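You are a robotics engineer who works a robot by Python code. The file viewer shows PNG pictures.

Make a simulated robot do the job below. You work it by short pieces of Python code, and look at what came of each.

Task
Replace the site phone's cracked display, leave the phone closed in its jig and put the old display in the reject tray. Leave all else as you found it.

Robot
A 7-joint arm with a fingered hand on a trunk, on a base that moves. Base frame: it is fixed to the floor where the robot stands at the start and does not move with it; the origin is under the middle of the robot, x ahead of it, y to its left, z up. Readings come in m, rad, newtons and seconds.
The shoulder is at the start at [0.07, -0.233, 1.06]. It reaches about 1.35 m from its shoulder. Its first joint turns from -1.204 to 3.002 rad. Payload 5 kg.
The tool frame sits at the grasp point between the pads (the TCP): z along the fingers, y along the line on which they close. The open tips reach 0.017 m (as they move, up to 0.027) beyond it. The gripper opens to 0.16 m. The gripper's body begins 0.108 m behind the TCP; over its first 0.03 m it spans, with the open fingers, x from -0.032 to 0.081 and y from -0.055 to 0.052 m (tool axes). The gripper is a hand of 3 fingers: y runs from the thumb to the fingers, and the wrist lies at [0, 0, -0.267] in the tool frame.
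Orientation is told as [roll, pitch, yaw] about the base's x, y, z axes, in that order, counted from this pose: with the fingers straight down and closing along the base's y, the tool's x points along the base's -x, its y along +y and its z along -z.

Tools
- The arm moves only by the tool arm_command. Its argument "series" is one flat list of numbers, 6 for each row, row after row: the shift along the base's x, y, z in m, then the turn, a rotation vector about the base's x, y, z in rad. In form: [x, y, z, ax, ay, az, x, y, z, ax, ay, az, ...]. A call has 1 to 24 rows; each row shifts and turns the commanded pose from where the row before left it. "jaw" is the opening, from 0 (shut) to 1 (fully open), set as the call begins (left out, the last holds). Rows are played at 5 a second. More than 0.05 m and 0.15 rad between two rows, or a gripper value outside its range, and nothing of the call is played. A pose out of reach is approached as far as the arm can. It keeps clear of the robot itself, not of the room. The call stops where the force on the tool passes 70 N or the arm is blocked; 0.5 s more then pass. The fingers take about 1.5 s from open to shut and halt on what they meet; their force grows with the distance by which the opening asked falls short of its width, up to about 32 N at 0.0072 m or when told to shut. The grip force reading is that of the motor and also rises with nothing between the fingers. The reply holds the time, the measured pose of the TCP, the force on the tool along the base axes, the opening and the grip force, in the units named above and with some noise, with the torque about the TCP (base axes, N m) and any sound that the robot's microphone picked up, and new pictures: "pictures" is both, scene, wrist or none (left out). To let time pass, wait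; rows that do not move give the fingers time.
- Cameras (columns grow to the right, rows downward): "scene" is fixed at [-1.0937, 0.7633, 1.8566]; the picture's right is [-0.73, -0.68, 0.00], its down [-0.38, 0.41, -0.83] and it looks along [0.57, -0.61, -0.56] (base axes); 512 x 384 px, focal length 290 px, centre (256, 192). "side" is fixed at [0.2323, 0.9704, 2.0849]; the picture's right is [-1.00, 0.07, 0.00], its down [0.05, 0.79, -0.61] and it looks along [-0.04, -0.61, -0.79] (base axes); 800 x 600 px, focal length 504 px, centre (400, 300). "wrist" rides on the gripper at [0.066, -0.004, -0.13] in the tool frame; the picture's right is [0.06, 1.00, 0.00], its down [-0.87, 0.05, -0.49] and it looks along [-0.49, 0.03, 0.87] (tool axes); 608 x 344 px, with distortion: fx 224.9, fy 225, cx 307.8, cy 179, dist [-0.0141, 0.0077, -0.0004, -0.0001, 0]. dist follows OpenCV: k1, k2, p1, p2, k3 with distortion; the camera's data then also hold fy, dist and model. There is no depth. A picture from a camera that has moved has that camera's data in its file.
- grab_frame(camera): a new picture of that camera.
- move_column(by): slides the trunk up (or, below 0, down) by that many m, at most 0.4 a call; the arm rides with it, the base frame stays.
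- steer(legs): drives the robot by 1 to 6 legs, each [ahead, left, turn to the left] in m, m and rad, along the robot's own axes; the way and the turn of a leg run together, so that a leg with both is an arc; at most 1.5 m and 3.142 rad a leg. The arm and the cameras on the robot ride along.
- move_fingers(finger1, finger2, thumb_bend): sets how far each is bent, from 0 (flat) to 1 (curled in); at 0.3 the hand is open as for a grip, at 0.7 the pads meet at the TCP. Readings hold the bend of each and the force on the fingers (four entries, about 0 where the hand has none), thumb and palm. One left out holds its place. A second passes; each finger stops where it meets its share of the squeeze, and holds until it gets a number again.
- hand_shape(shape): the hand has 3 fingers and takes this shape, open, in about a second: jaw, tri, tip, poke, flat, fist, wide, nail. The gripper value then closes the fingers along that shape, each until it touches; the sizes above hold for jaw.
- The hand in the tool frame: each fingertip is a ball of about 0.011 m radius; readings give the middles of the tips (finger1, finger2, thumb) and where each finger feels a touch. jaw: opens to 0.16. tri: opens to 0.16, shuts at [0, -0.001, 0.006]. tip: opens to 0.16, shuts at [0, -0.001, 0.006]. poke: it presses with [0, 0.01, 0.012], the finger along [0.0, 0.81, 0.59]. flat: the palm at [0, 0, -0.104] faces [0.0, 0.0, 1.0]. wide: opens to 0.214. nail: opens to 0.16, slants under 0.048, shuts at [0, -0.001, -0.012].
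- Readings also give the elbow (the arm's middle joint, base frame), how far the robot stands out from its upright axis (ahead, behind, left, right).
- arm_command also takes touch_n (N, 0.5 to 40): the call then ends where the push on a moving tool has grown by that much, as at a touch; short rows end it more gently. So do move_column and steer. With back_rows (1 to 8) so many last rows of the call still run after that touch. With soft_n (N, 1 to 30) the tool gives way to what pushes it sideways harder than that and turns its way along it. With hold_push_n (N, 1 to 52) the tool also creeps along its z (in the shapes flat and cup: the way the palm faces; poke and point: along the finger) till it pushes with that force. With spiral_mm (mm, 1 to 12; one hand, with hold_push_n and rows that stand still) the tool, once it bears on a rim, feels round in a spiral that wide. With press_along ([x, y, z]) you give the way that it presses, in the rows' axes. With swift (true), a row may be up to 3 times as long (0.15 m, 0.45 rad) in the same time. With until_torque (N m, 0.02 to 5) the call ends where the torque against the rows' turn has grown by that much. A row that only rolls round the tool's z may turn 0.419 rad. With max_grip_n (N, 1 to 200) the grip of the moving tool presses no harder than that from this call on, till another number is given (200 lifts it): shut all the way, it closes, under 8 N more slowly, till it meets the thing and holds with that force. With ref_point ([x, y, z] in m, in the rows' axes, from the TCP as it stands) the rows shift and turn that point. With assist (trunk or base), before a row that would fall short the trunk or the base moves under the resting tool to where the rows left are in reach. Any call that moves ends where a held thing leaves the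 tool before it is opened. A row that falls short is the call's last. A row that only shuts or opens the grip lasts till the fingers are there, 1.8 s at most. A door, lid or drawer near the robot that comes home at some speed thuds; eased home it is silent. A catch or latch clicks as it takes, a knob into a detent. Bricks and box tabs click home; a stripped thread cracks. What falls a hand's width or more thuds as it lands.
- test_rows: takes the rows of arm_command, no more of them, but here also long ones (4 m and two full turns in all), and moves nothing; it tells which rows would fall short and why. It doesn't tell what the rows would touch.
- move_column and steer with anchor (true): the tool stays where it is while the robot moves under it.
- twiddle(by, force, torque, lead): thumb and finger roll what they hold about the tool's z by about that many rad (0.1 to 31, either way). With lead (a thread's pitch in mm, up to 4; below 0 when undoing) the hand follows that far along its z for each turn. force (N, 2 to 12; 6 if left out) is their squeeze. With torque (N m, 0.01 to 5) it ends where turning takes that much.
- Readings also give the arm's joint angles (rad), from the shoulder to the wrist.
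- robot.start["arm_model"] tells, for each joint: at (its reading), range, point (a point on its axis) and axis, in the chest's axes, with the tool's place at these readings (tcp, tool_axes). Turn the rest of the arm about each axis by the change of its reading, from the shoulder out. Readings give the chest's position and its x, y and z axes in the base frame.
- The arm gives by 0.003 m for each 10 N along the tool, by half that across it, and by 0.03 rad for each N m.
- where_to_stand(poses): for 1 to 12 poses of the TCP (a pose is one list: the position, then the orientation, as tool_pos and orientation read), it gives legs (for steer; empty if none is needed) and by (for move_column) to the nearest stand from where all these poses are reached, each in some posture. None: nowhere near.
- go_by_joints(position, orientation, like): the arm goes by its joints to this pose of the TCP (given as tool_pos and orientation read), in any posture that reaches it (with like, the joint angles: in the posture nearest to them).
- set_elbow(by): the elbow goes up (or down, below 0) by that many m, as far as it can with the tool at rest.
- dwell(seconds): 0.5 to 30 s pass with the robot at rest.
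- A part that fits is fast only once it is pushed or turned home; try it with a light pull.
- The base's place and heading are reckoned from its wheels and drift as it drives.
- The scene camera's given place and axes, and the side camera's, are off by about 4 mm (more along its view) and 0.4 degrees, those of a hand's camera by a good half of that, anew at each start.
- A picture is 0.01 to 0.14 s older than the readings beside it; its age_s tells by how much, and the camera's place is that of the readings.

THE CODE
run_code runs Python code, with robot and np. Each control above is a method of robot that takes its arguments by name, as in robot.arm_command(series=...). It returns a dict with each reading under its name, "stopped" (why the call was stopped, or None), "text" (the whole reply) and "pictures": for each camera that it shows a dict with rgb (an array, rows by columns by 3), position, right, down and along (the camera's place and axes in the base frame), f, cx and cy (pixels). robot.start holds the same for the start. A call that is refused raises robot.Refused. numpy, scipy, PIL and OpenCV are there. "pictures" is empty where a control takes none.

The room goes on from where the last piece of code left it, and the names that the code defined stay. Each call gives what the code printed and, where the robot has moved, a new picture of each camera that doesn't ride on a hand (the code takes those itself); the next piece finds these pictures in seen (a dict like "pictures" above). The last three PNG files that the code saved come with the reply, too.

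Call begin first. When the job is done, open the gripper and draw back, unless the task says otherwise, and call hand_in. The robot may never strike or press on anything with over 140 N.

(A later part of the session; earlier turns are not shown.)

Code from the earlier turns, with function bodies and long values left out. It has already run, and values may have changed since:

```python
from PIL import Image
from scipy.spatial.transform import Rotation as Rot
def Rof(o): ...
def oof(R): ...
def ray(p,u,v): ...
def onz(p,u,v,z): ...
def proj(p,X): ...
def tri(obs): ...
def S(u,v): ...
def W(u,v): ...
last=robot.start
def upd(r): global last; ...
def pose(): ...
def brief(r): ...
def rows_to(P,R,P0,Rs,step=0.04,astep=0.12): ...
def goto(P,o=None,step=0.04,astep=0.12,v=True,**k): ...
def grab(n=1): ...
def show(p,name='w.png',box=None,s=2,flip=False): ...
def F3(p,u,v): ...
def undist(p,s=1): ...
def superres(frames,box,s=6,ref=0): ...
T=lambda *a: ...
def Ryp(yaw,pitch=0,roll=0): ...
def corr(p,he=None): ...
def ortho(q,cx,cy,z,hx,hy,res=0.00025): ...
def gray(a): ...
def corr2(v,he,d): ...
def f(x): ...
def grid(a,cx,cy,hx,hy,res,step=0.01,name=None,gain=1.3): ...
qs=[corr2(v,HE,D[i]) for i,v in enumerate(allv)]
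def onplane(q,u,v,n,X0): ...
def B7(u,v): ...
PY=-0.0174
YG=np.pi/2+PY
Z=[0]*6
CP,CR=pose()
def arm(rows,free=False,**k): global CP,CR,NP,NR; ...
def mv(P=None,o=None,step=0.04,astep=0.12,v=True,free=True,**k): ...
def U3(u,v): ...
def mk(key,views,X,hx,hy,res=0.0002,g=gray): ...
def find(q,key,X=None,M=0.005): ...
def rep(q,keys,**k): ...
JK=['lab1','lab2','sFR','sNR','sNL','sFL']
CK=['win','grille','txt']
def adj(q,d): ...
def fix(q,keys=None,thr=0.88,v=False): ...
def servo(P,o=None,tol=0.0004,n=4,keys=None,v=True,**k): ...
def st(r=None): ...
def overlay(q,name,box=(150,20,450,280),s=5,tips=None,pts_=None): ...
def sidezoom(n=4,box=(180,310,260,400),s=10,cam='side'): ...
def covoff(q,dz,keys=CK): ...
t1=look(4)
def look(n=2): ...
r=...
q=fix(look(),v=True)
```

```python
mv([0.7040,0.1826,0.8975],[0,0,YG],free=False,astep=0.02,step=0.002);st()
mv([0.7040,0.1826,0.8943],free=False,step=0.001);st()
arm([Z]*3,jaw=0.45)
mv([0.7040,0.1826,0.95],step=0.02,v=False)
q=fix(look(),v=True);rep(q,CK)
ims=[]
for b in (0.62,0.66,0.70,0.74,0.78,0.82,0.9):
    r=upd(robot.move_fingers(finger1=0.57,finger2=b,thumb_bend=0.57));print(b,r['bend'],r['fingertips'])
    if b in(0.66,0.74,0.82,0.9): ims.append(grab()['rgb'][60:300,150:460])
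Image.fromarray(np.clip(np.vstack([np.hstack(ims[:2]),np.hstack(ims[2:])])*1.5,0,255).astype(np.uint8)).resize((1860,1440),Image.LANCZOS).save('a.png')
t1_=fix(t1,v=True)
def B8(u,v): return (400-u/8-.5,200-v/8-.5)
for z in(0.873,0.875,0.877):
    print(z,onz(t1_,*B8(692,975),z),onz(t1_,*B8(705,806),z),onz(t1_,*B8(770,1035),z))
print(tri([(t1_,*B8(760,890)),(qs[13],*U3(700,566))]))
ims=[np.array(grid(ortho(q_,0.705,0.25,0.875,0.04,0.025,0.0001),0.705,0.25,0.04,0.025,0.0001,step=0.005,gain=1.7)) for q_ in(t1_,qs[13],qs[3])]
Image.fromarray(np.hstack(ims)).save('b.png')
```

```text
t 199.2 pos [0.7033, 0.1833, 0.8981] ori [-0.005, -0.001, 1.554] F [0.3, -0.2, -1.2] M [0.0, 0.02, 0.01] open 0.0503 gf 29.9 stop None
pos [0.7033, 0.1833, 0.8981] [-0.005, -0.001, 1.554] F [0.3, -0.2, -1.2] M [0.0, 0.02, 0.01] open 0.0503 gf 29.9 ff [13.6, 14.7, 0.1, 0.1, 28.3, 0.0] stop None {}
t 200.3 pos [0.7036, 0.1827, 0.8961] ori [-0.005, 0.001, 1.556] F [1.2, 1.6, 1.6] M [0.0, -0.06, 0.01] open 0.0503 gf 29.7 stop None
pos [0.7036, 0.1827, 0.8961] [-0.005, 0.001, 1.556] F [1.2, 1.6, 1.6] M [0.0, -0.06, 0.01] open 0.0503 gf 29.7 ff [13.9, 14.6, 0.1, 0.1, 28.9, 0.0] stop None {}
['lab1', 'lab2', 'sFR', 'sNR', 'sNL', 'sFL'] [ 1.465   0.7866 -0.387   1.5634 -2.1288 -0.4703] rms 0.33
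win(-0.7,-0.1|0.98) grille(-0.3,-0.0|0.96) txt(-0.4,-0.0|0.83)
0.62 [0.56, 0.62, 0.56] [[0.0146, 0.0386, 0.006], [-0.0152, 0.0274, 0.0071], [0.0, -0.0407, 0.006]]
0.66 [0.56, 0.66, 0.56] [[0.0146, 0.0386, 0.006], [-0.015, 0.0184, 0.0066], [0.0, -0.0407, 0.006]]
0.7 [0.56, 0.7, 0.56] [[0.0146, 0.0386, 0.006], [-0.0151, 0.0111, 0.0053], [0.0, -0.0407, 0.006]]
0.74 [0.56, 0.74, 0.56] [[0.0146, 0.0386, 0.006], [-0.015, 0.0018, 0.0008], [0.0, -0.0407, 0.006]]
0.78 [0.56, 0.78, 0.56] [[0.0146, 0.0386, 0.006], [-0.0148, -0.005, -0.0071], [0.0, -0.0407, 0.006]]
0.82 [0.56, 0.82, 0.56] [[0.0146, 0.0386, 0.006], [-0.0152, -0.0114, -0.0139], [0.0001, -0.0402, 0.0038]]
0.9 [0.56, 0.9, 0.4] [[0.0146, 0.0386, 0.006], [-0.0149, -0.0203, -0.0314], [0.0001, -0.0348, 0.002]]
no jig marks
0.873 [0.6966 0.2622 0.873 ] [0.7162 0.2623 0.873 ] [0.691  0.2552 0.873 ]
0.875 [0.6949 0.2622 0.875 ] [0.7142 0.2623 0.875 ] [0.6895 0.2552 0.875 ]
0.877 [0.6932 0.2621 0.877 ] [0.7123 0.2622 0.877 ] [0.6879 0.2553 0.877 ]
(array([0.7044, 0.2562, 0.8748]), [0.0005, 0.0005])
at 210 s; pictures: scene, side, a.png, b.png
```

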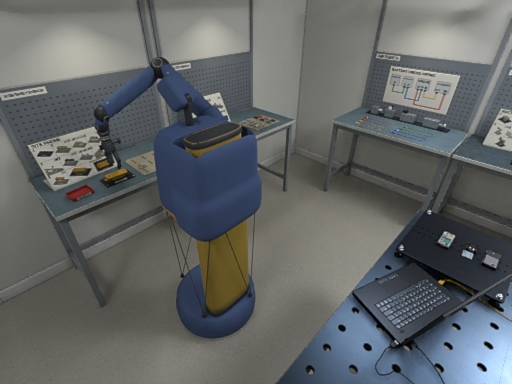

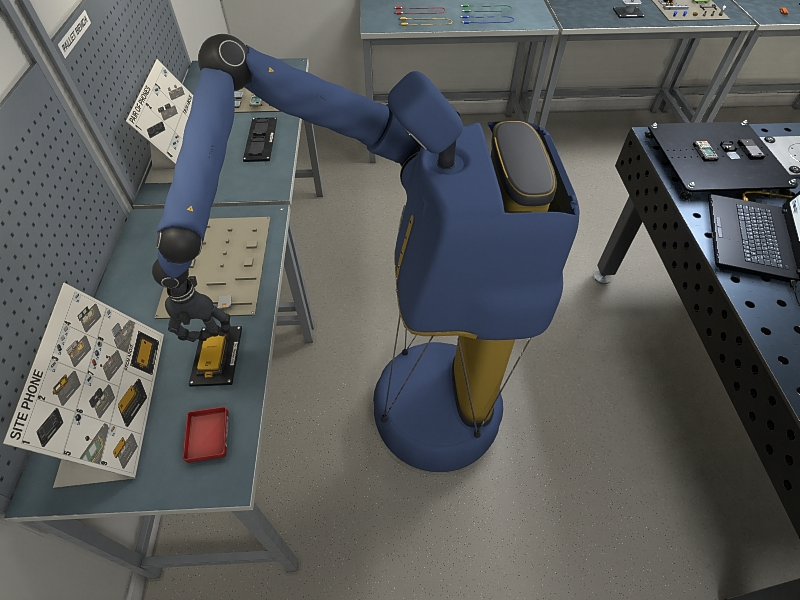

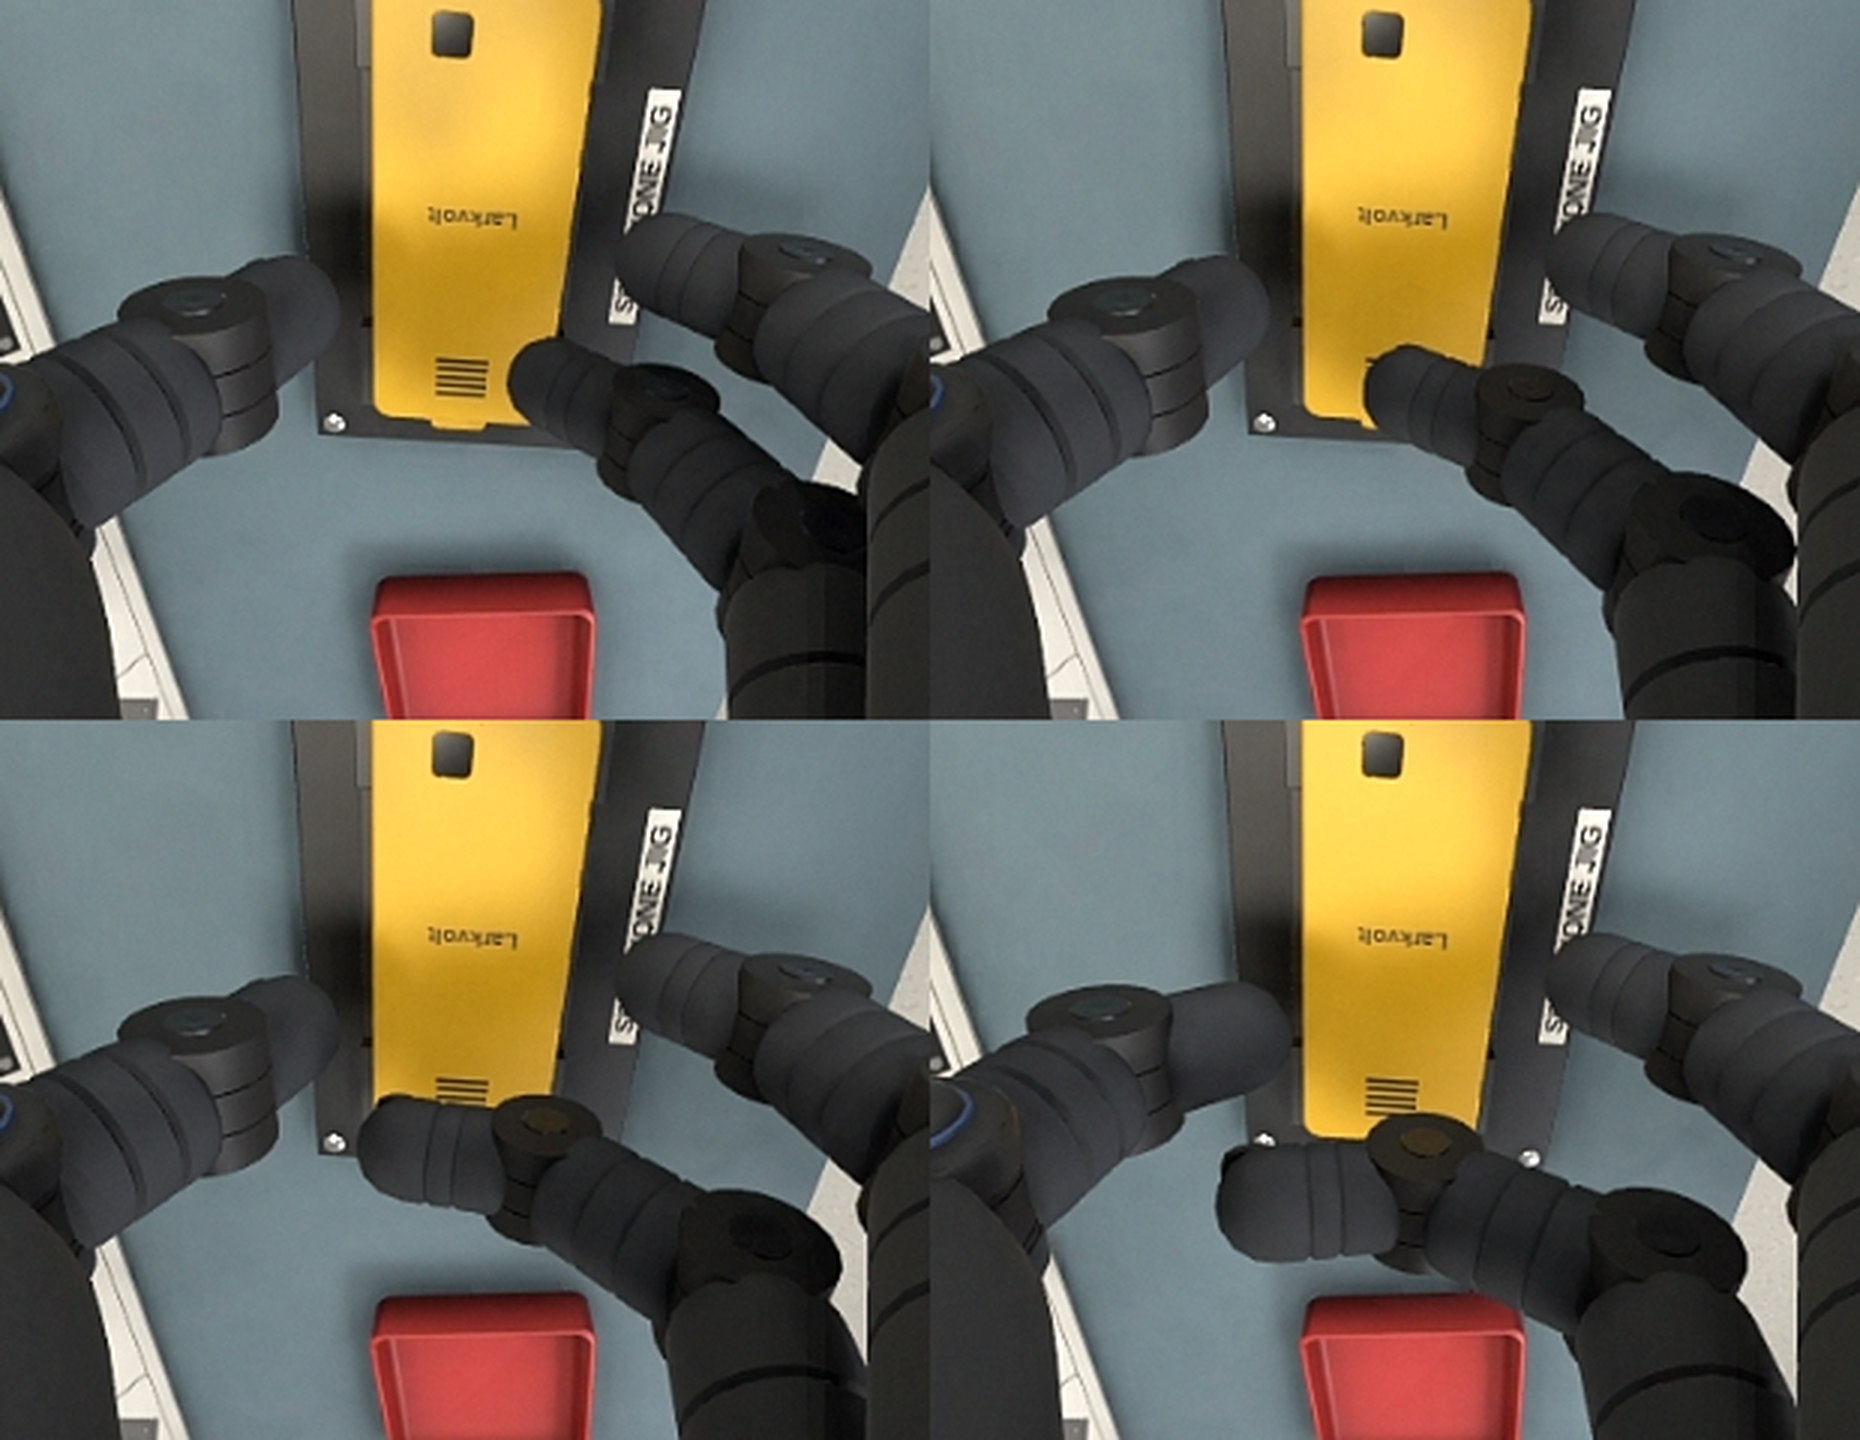

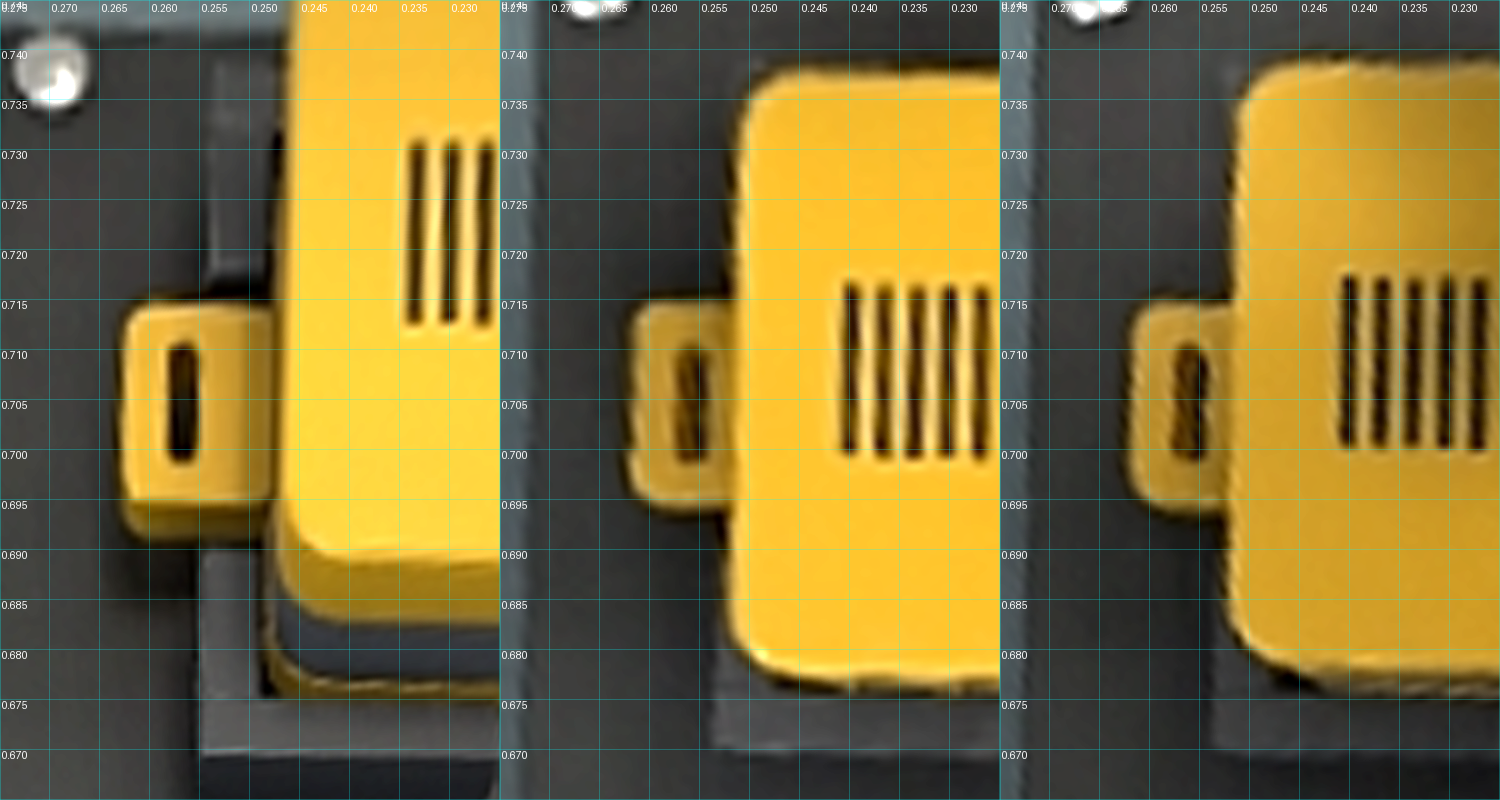

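```python
arm([Z]*3,jaw=0.45,max_grip_n=30)
r=upd(robot.move_fingers(finger1=0.52,finger2=0.70,thumb_bend=0.56));print(r['bend'],r['fingertips'])
C0=np.array([0.7033,0.1826,0]); Rph=Rot.from_euler('z',PY).as_matrix()
def ph(u,v,z): return C0+Rph@np.array([u,v,0])+[0,0,z]
def toph(X): return (np.array(X)-C0)@Rph
def Rt(delta,tilt): return Rph@Rot.from_euler('x',-tilt).as_matrix()@Rof([0,0,np.pi/2+delta])
F2=np.array([-0.015,0.011,0.0055])
def tipsph(q=None):
    P,R=(CP,CR) if q is None else (q['tp'],q['tR'])
    return np.array([toph(P+R@np.array(t)) for t in last['fingertips']])
R1=Rt(-0.18,0.04); X2=ph(-0.003,0.0768,0.887)
mv(X2+[0,0,0.03]-R1@F2,R1)
mv(X2+[0,0,0.008]-R1@F2,R1,step=0.01)
q=fix(look(),JK+CK,v=True);print(tipsph(),tipsph(q));overlay(q,'a.png',box=(170,60,450,290),s=6)
```

```text
[0.52, 0.7, 0.56] [[0.0151, 0.046, 0.0061], [-0.0147, 0.0103, 0.0057], [-0.0001, -0.0408, 0.005]]
t 213.1 pos [0.709, 0.2419, 0.9241] ori [-0.012, 0.038, 1.374] F [0.3, -0.4, -0.5] M [0.01, -0.03, -0.01] open 0.073 gf 0.1 stop None
t 214.3 pos [0.7081, 0.2425, 0.9029] ori [-0.012, 0.038, 1.376] F [0.7, 0.0, -0.1] M [-0.04, -0.02, 0.02] open 0.073 gf 0.2 stop None
['lab1', 'sNL', 'sFL'] [ 0.6956  0.0378 -0.5148  0.0906 -0.7281 -0.1715] rms 1.08
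[[-0.0429  0.0534  0.8954]
 [-0.0024  0.0764  0.8949]
 [ 0.0446  0.0533  0.8972]] [[-0.0436  0.0528  0.8958]
 [-0.0031  0.0758  0.8955]
 [ 0.0439  0.0528  0.8981]]
at 214 s; pictures: scene, side, a.png
```

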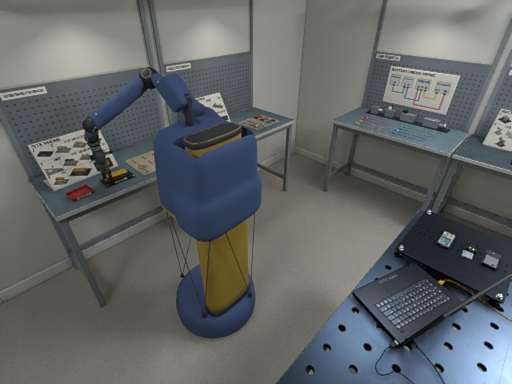

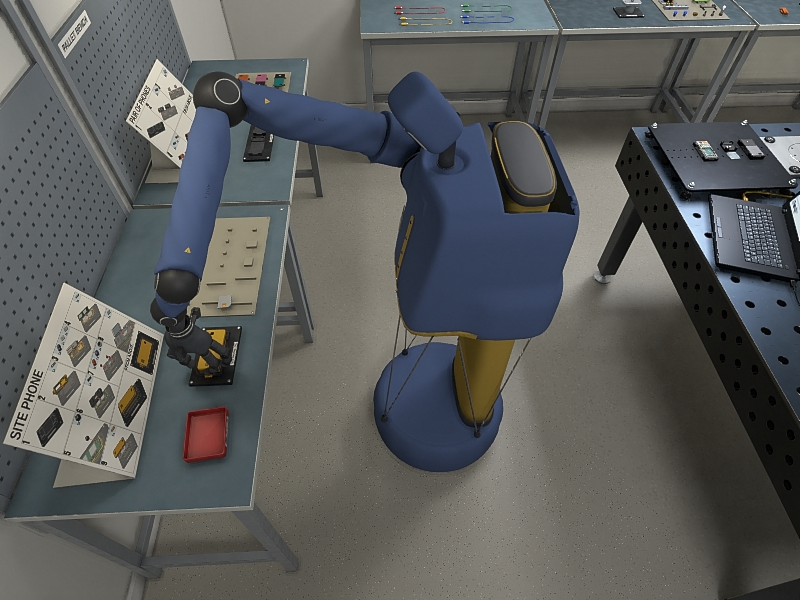

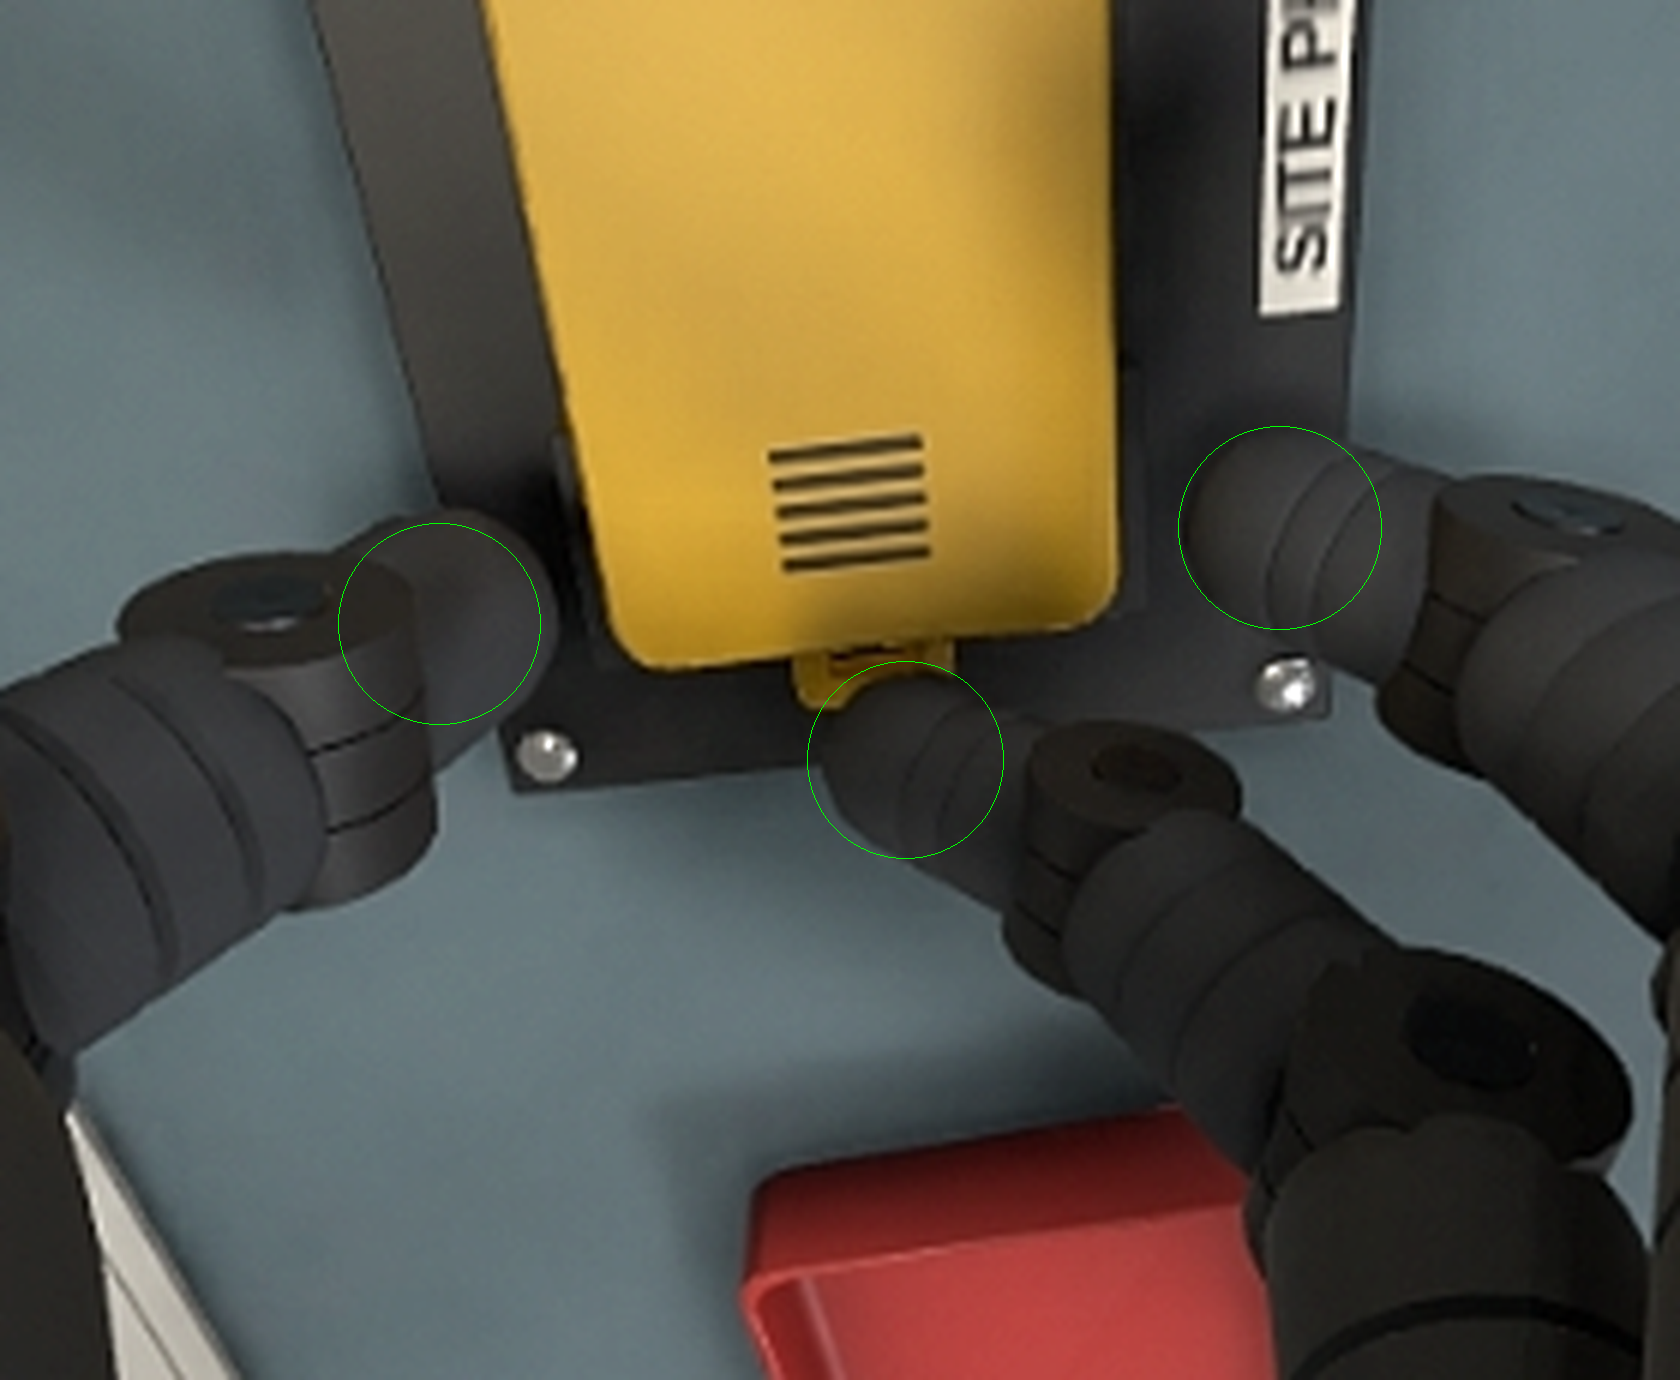

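```python
def Rt(delta,tilt,roll=0.022): return Rph@Rot.from_euler('x',-tilt).as_matrix()@Rot.from_euler('y',roll).as_matrix()@Rof([0,0,np.pi/2+delta])
def at2(X2,R,**k): return mv(np.array(X2)-R@F2,R,v=False,free=False,**k)
R1=Rt(-0.18,0.05); X2=ph(-0.002,0.0765,0.890)
at2(X2,R1,step=0.003)
for i in range(8):
    X2=X2+[0,0,-0.0007];at2(X2,R1);r=arm([Z,Z]);print(X2[2].round(4),end=' ');st()
    if r['finger forces'][1]>0.8 or r['mean force'][2]>1.5: break
print(r.get('touch'))
r=upd(robot.move_fingers(finger1=0.65,thumb_bend=0.68));print(r['text'])
q=fix(look(),JK,v=True);print(tipsph(),tipsph(q));overlay(q,'a.png',box=(170,60,450,290),s=6)
```

```text
0.8893 pos [0.7099, 0.2425, 0.8967] [0.013, 0.054, 1.376] F [-0.18, -0.05, -0.12] M [0.01, 0.02, -0.01] open 0.073 gf 0.1 ff [0.0, 0.0, 0.0, 0.1, 0.0, 0.0] stop None {}
0.8886 pos [0.7096, 0.2422, 0.8966] [0.013, 0.054, 1.376] F [-0.43, 0.35, -0.07] M [-0.04, -0.01, -0.01] open 0.073 gf 0.1 ff [0.0, 0.0, 0.0, 0.0, 0.0, 0.1] stop None {}
0.8879 pos [0.7102, 0.2437, 0.894] [0.013, 0.054, 1.376] F [-0.39, 0.15, -0.11] M [0.0, 0.03, 0.02] open 0.073 gf 0.0 ff [0.0, 0.1, 0.0, 0.0, 0.0, 0.1] stop None {}
0.8872 pos [0.7098, 0.2433, 0.8939] [0.013, 0.054, 1.376] F [-0.12, 0.23, -0.1] M [0.02, -0.01, 0.01] open 0.073 gf 0.1 ff [0.0, 0.0, 0.0, 0.0, 0.0, 0.0] stop None {}
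0.8865 pos [0.7101, 0.2438, 0.8937] [0.014, 0.052, 1.376] F [-0.76, -0.04, 2.1] M [0.07, 0.01, 0.0] open 0.073 gf 0.9 ff [0.0, 2.3, 0.1, 0.1, 0.0, 0.1] stop None {}
[None, [-0.0195, 0.008, 0.0193], None]
time_s: 221.5
tool_pos: [0.7121, 0.2407, 0.897]
orientation: [0.006, 0.055, 1.374]
contact_force: [7.8, 0.5, 7.2]
mean force: [4.03, -0.2, 5.32]
moment: [-0.06, -0.08, -0.02]
opening: 0.0576
grasp_force: 13.6
shape: fingers
bend: [0.54, 0.7, 0.66]
finger forces: [9.5, 0.0, 0.0, 0.1, 17.2, 0.1]
fingertips: [[0.0154, 0.0417, 0.0098], [-0.0153, 0.0109, 0.0068], [-0.0007, -0.0288, 0.0099]]
touch: [[0.014, 0.0333, 0.0087], -, [0.0019, -0.0205, 0.0103]]
joint angles: [2.079, -0.183, -2.164, 1.529, -0.953, 0.546, 0.34]
elbow: [0.5596, -0.1013, 1.4614]
trunk travel left (down, up): [-0.602, 0.338]
robot x, y, heading: [0.0038, -0.0009, -0.004]
stands out: [0.79, 0.28, 0.307, 0.314]
chest position: [0.0063, -0.0017, 1.2105]
chest axes: [[1.0, -0.0001, -0.0049], [0.0001, 1.0, 0.0006], [0.0049, -0.0006, 1.0]]
['lab1'] [ 0.2138  0.2641 -0.0254  0.347  -0.3222 -0.3837] rms 0.12
[[-0.0377  0.0519  0.8842]
 [-0.0019  0.0767  0.8852]
 [ 0.0345  0.0551  0.8824]] [[-0.0358  0.0519  0.8879]
 [ 0.0001  0.0766  0.8891]
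 [ 0.0365  0.055   0.8865]]
at 222 s; pictures: scene, side, a.png
```

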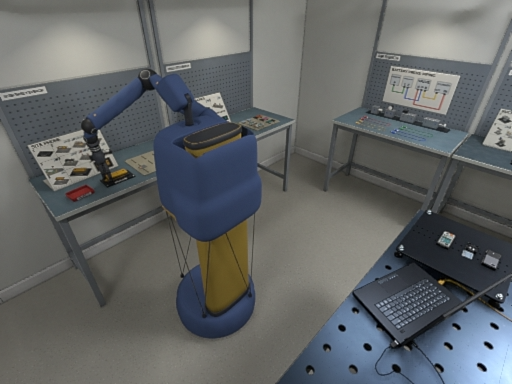

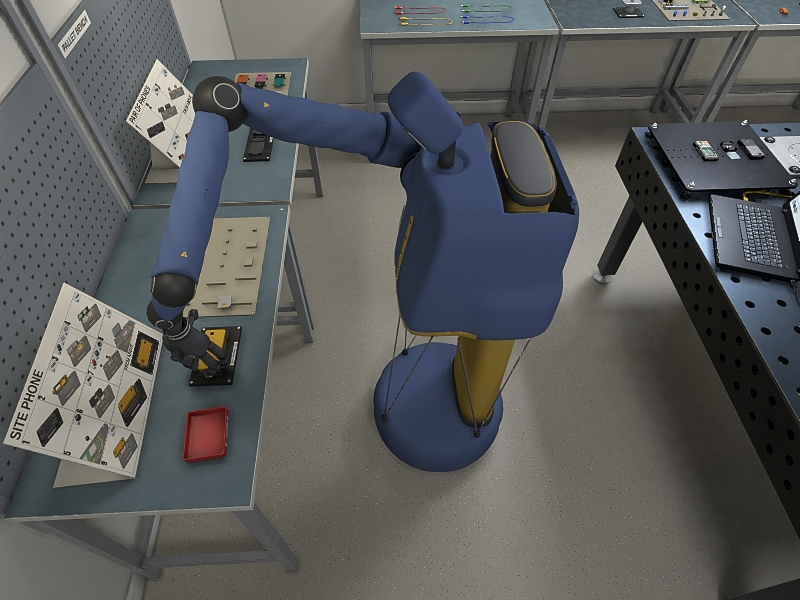

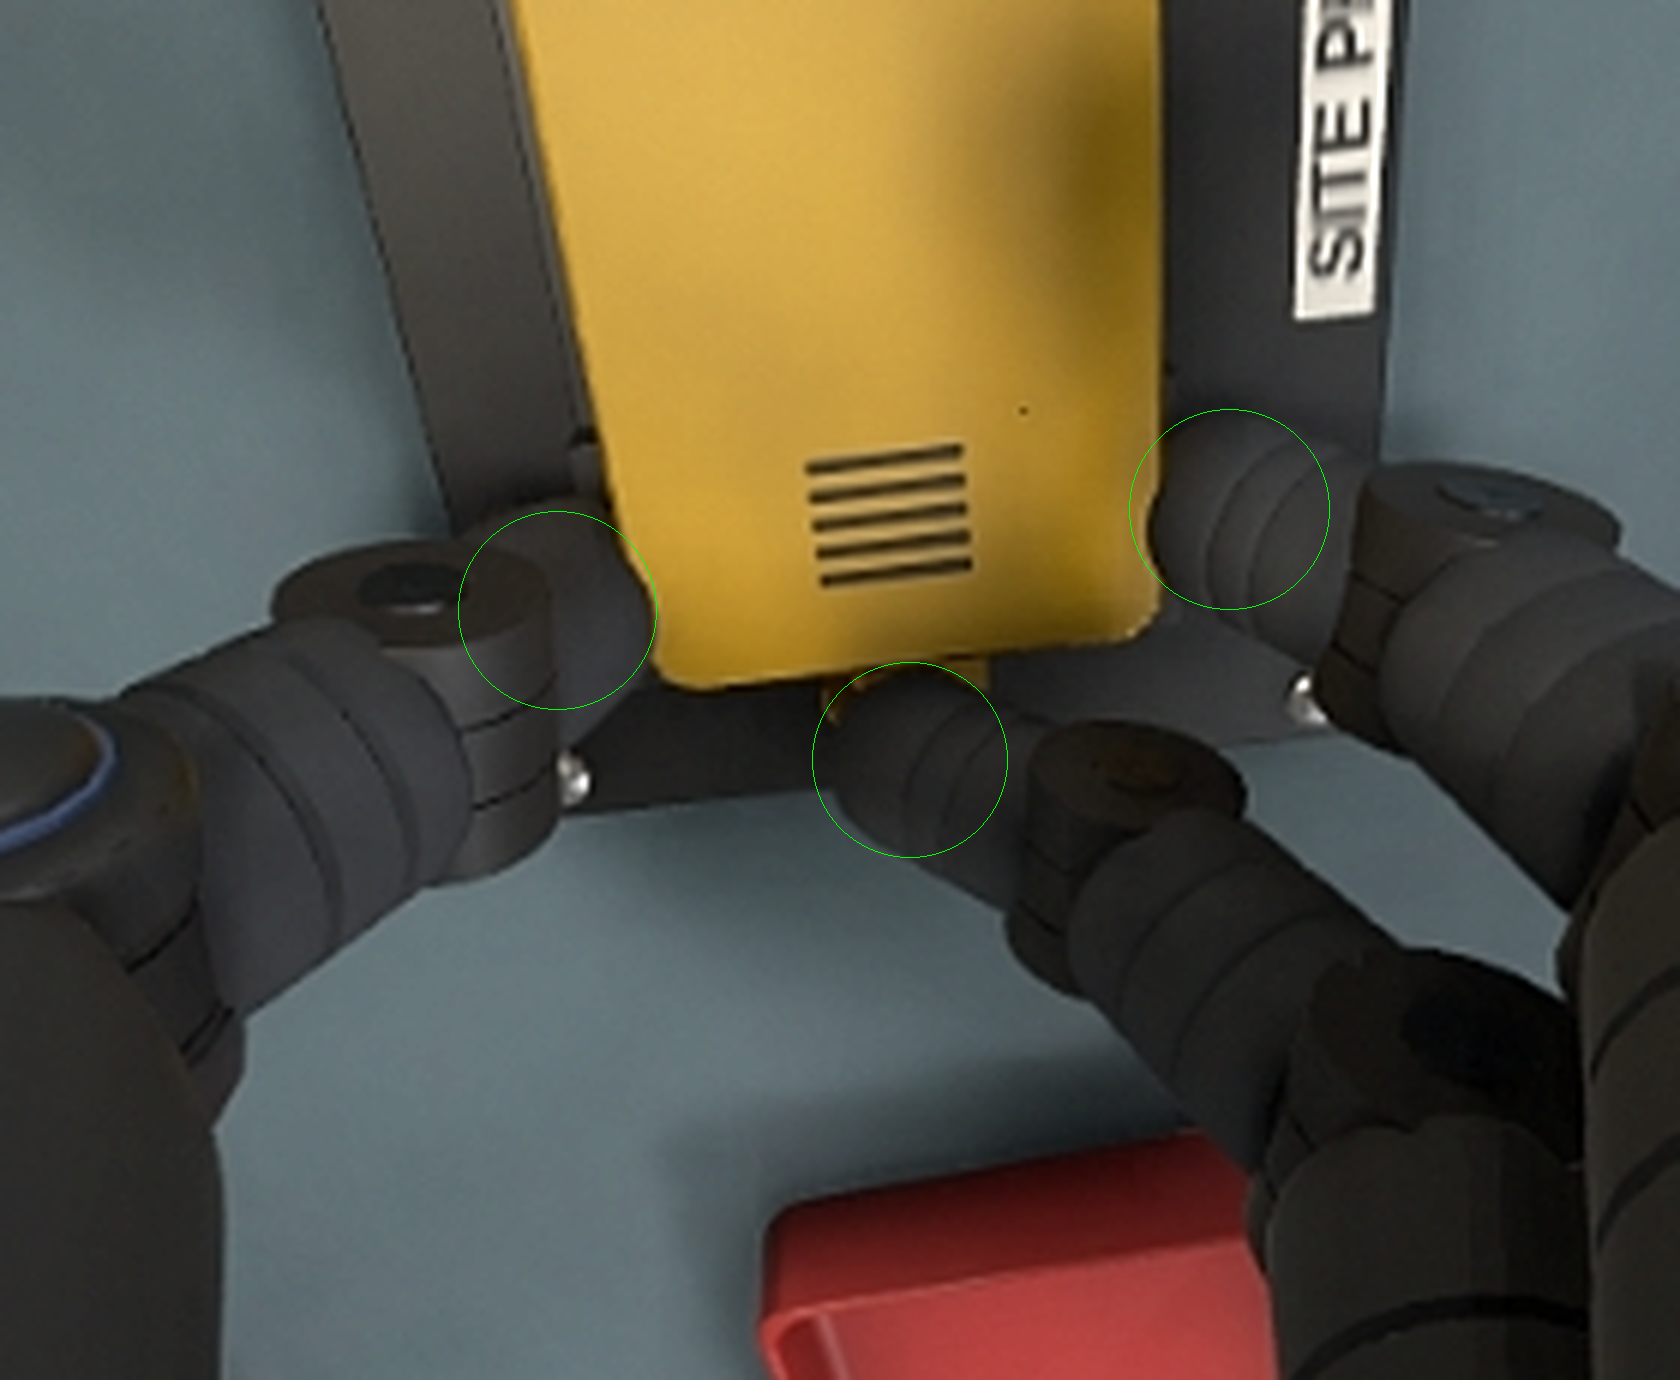

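```python
r=upd(robot.move_fingers(finger1=0.52,thumb_bend=0.56));st();print(r['fingertips'],r.get('touch'))
X2=ph(-0.002,0.0765,0.8875);at2(X2,R1);st()
r=arm([Z]*8,jaw=0.0,max_grip_n=32);print(r['text'])
q=fix(look(),JK,v=True);print(tipsph(),tipsph(q));overlay(q,'a.png',box=(170,60,450,290),s=6)
```

```text
pos [0.7086, 0.243, 0.895] [0.015, 0.052, 1.376] F [1.19, 0.08, 3.75] M [0.04, 0.07, 0.02] open 0.0788 gf 1.7 ff [0.0, 3.2, 0.0, 0.0, 0.0, 0.0] stop None {}
[[0.0151, 0.0437, 0.0098], [-0.0153, 0.0102, 0.007], [0.0002, -0.0475, 0.0082]] [None, [-0.0181, 0.0089, 0.0191], None]
pos [0.7088, 0.2425, 0.8947] [0.011, 0.054, 1.376] F [-0.2, -0.1, -1.3] M [-0.02, 0.01, 0.02] open 0.0743 gf 0.3 ff [0.1, 0.1, 0.1, 0.0, 0.0, 0.0] stop None {}
time_s: 226.2
tool_pos: [0.712, 0.2412, 0.8952]
orientation: [0.007, 0.055, 1.373]
contact_force: [7.3, -0.3, -0.3]
mean force: [4.51, -0.13, 0.31]
moment: [0.01, -0.12, 0.02]
opening: 0.0312
grasp_force: 31.0
shape: jaw
bend: [0.55, 0.8, 0.6]
finger forces: [19.4, 0.9, 0.0, 0.0, 26.8, 0.0]
fingertips: [[0.0148, 0.0407, 0.0065], [-0.0151, -0.0145, -0.0052], [0.0004, -0.0292, 0.0037]]
touch: [[0.0144, 0.034, 0.0063], [-0.0073, -0.0158, -0.0005], [0.002, -0.0218, 0.0038]]
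joint angles: [2.079, -0.182, -2.162, 1.534, -0.951, 0.541, 0.342]
elbow: [0.5581, -0.1002, 1.4559]
joints allow a turn about the tool's z of: [2.793, -1.745]
trunk travel left (down, up): [-0.602, 0.338]
robot x, y, heading: [0.0037, -0.0009, -0.004]
stands out: [0.796, 0.28, 0.307, 0.314]
chest position: [0.0068, -0.0006, 1.2099]
chest axes: [[1.0, 0.0, -0.0054], [0.0, 1.0, 0.0004], [0.0054, -0.0004, 1.0]]
['lab1'] [ 0.8072 -0.3228 -0.2829 -0.1101 -1.4068  1.3225] rms 0.29
[[-0.0366  0.0525  0.8885]
 [ 0.0233  0.0725  0.8979]
 [ 0.0348  0.0542  0.8896]] [[-0.0355  0.0521  0.8895]
 [ 0.0243  0.0724  0.8993]
 [ 0.0359  0.0541  0.8912]]
at 226 s; pictures: scene, side, a.png
```

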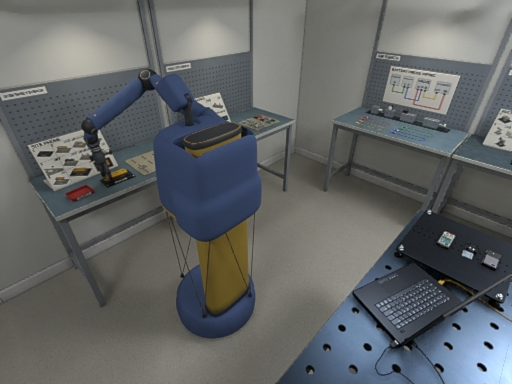

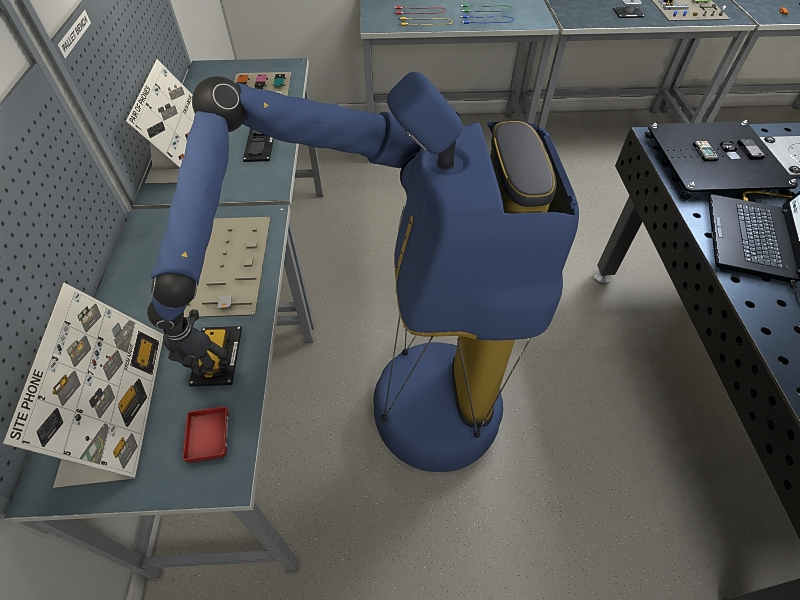

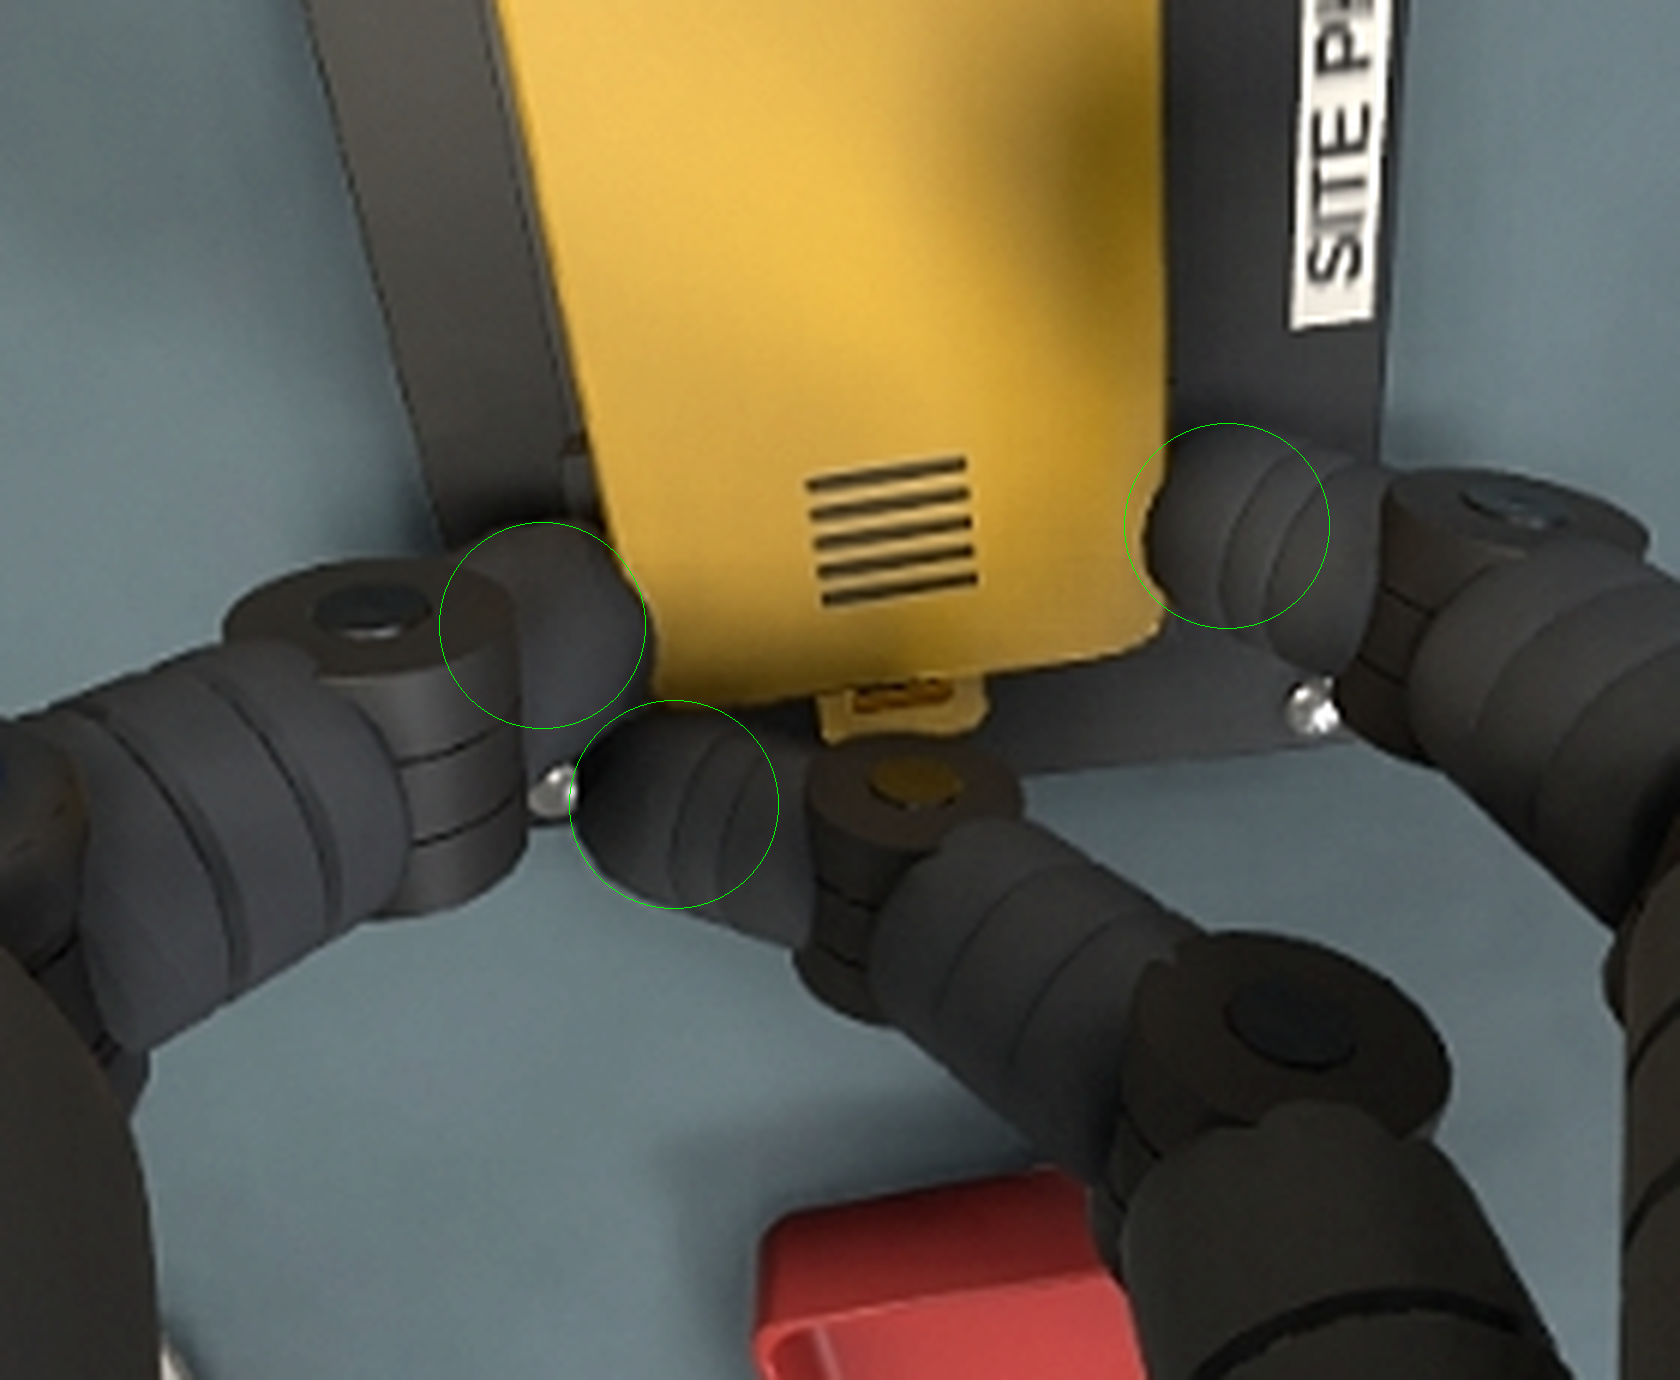

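```python
r=upd(robot.move_fingers(finger2=0.70));print(r['text'])
q=fix(look(),JK,v=True);print(tipsph(),tipsph(q));overlay(q,'a.png',box=(170,0,450,290),s=5);sidezoom().save('b.png')
```

```text
time_s: 227.2
tool_pos: [0.7114, 0.2416, 0.8965]
orientation: [0.009, 0.051, 1.373]
contact_force: [8.1, -0.6, 3.5]
mean force: [7.82, -0.42, 1.05]
moment: [0.1, -0.06, 0.0]
opening: 0.057
grasp_force: 25.2
shape: fingers
bend: [0.55, 0.71, 0.6]
finger forces: [19.1, 4.9, 0.1, 0.1, 26.0, 0.0]
fingertips: [[0.0151, 0.0409, 0.0056], [-0.0157, 0.0045, 0.0073], [-0.0005, -0.0299, 0.0028]]
touch: [[0.0145, 0.0331, 0.0057], [-0.0199, 0.0031, 0.0204], [0.0023, -0.0214, 0.0037]]
joint angles: [2.079, -0.18, -2.161, 1.534, -0.949, 0.541, 0.344]
elbow: [0.5565, -0.1017, 1.4585]
trunk travel left (down, up): [-0.602, 0.338]
robot x, y, heading: [0.0037, -0.0009, -0.004]
stands out: [0.796, 0.28, 0.306, 0.314]
chest position: [0.0066, -0.0008, 1.21]
chest axes: [[1.0, 0.0, -0.0052], [0.0, 1.0, 0.0006], [0.0052, -0.0006, 1.0]]
heard: pop
['lab1', 'sNL'] [ 0.0274  0.0474 -0.967   0.2317 -1.6977  6.7801] rms 1.53
[[-0.0368  0.0523  0.8894]
 [ 0.0045  0.0759  0.8856]
 [ 0.0357  0.055   0.8904]] [[-0.036   0.0522  0.8911]
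 [ 0.0051  0.0761  0.8876]
 [ 0.0365  0.0554  0.8927]]
at 227 s; pictures: scene, side, a.png, b.png
```

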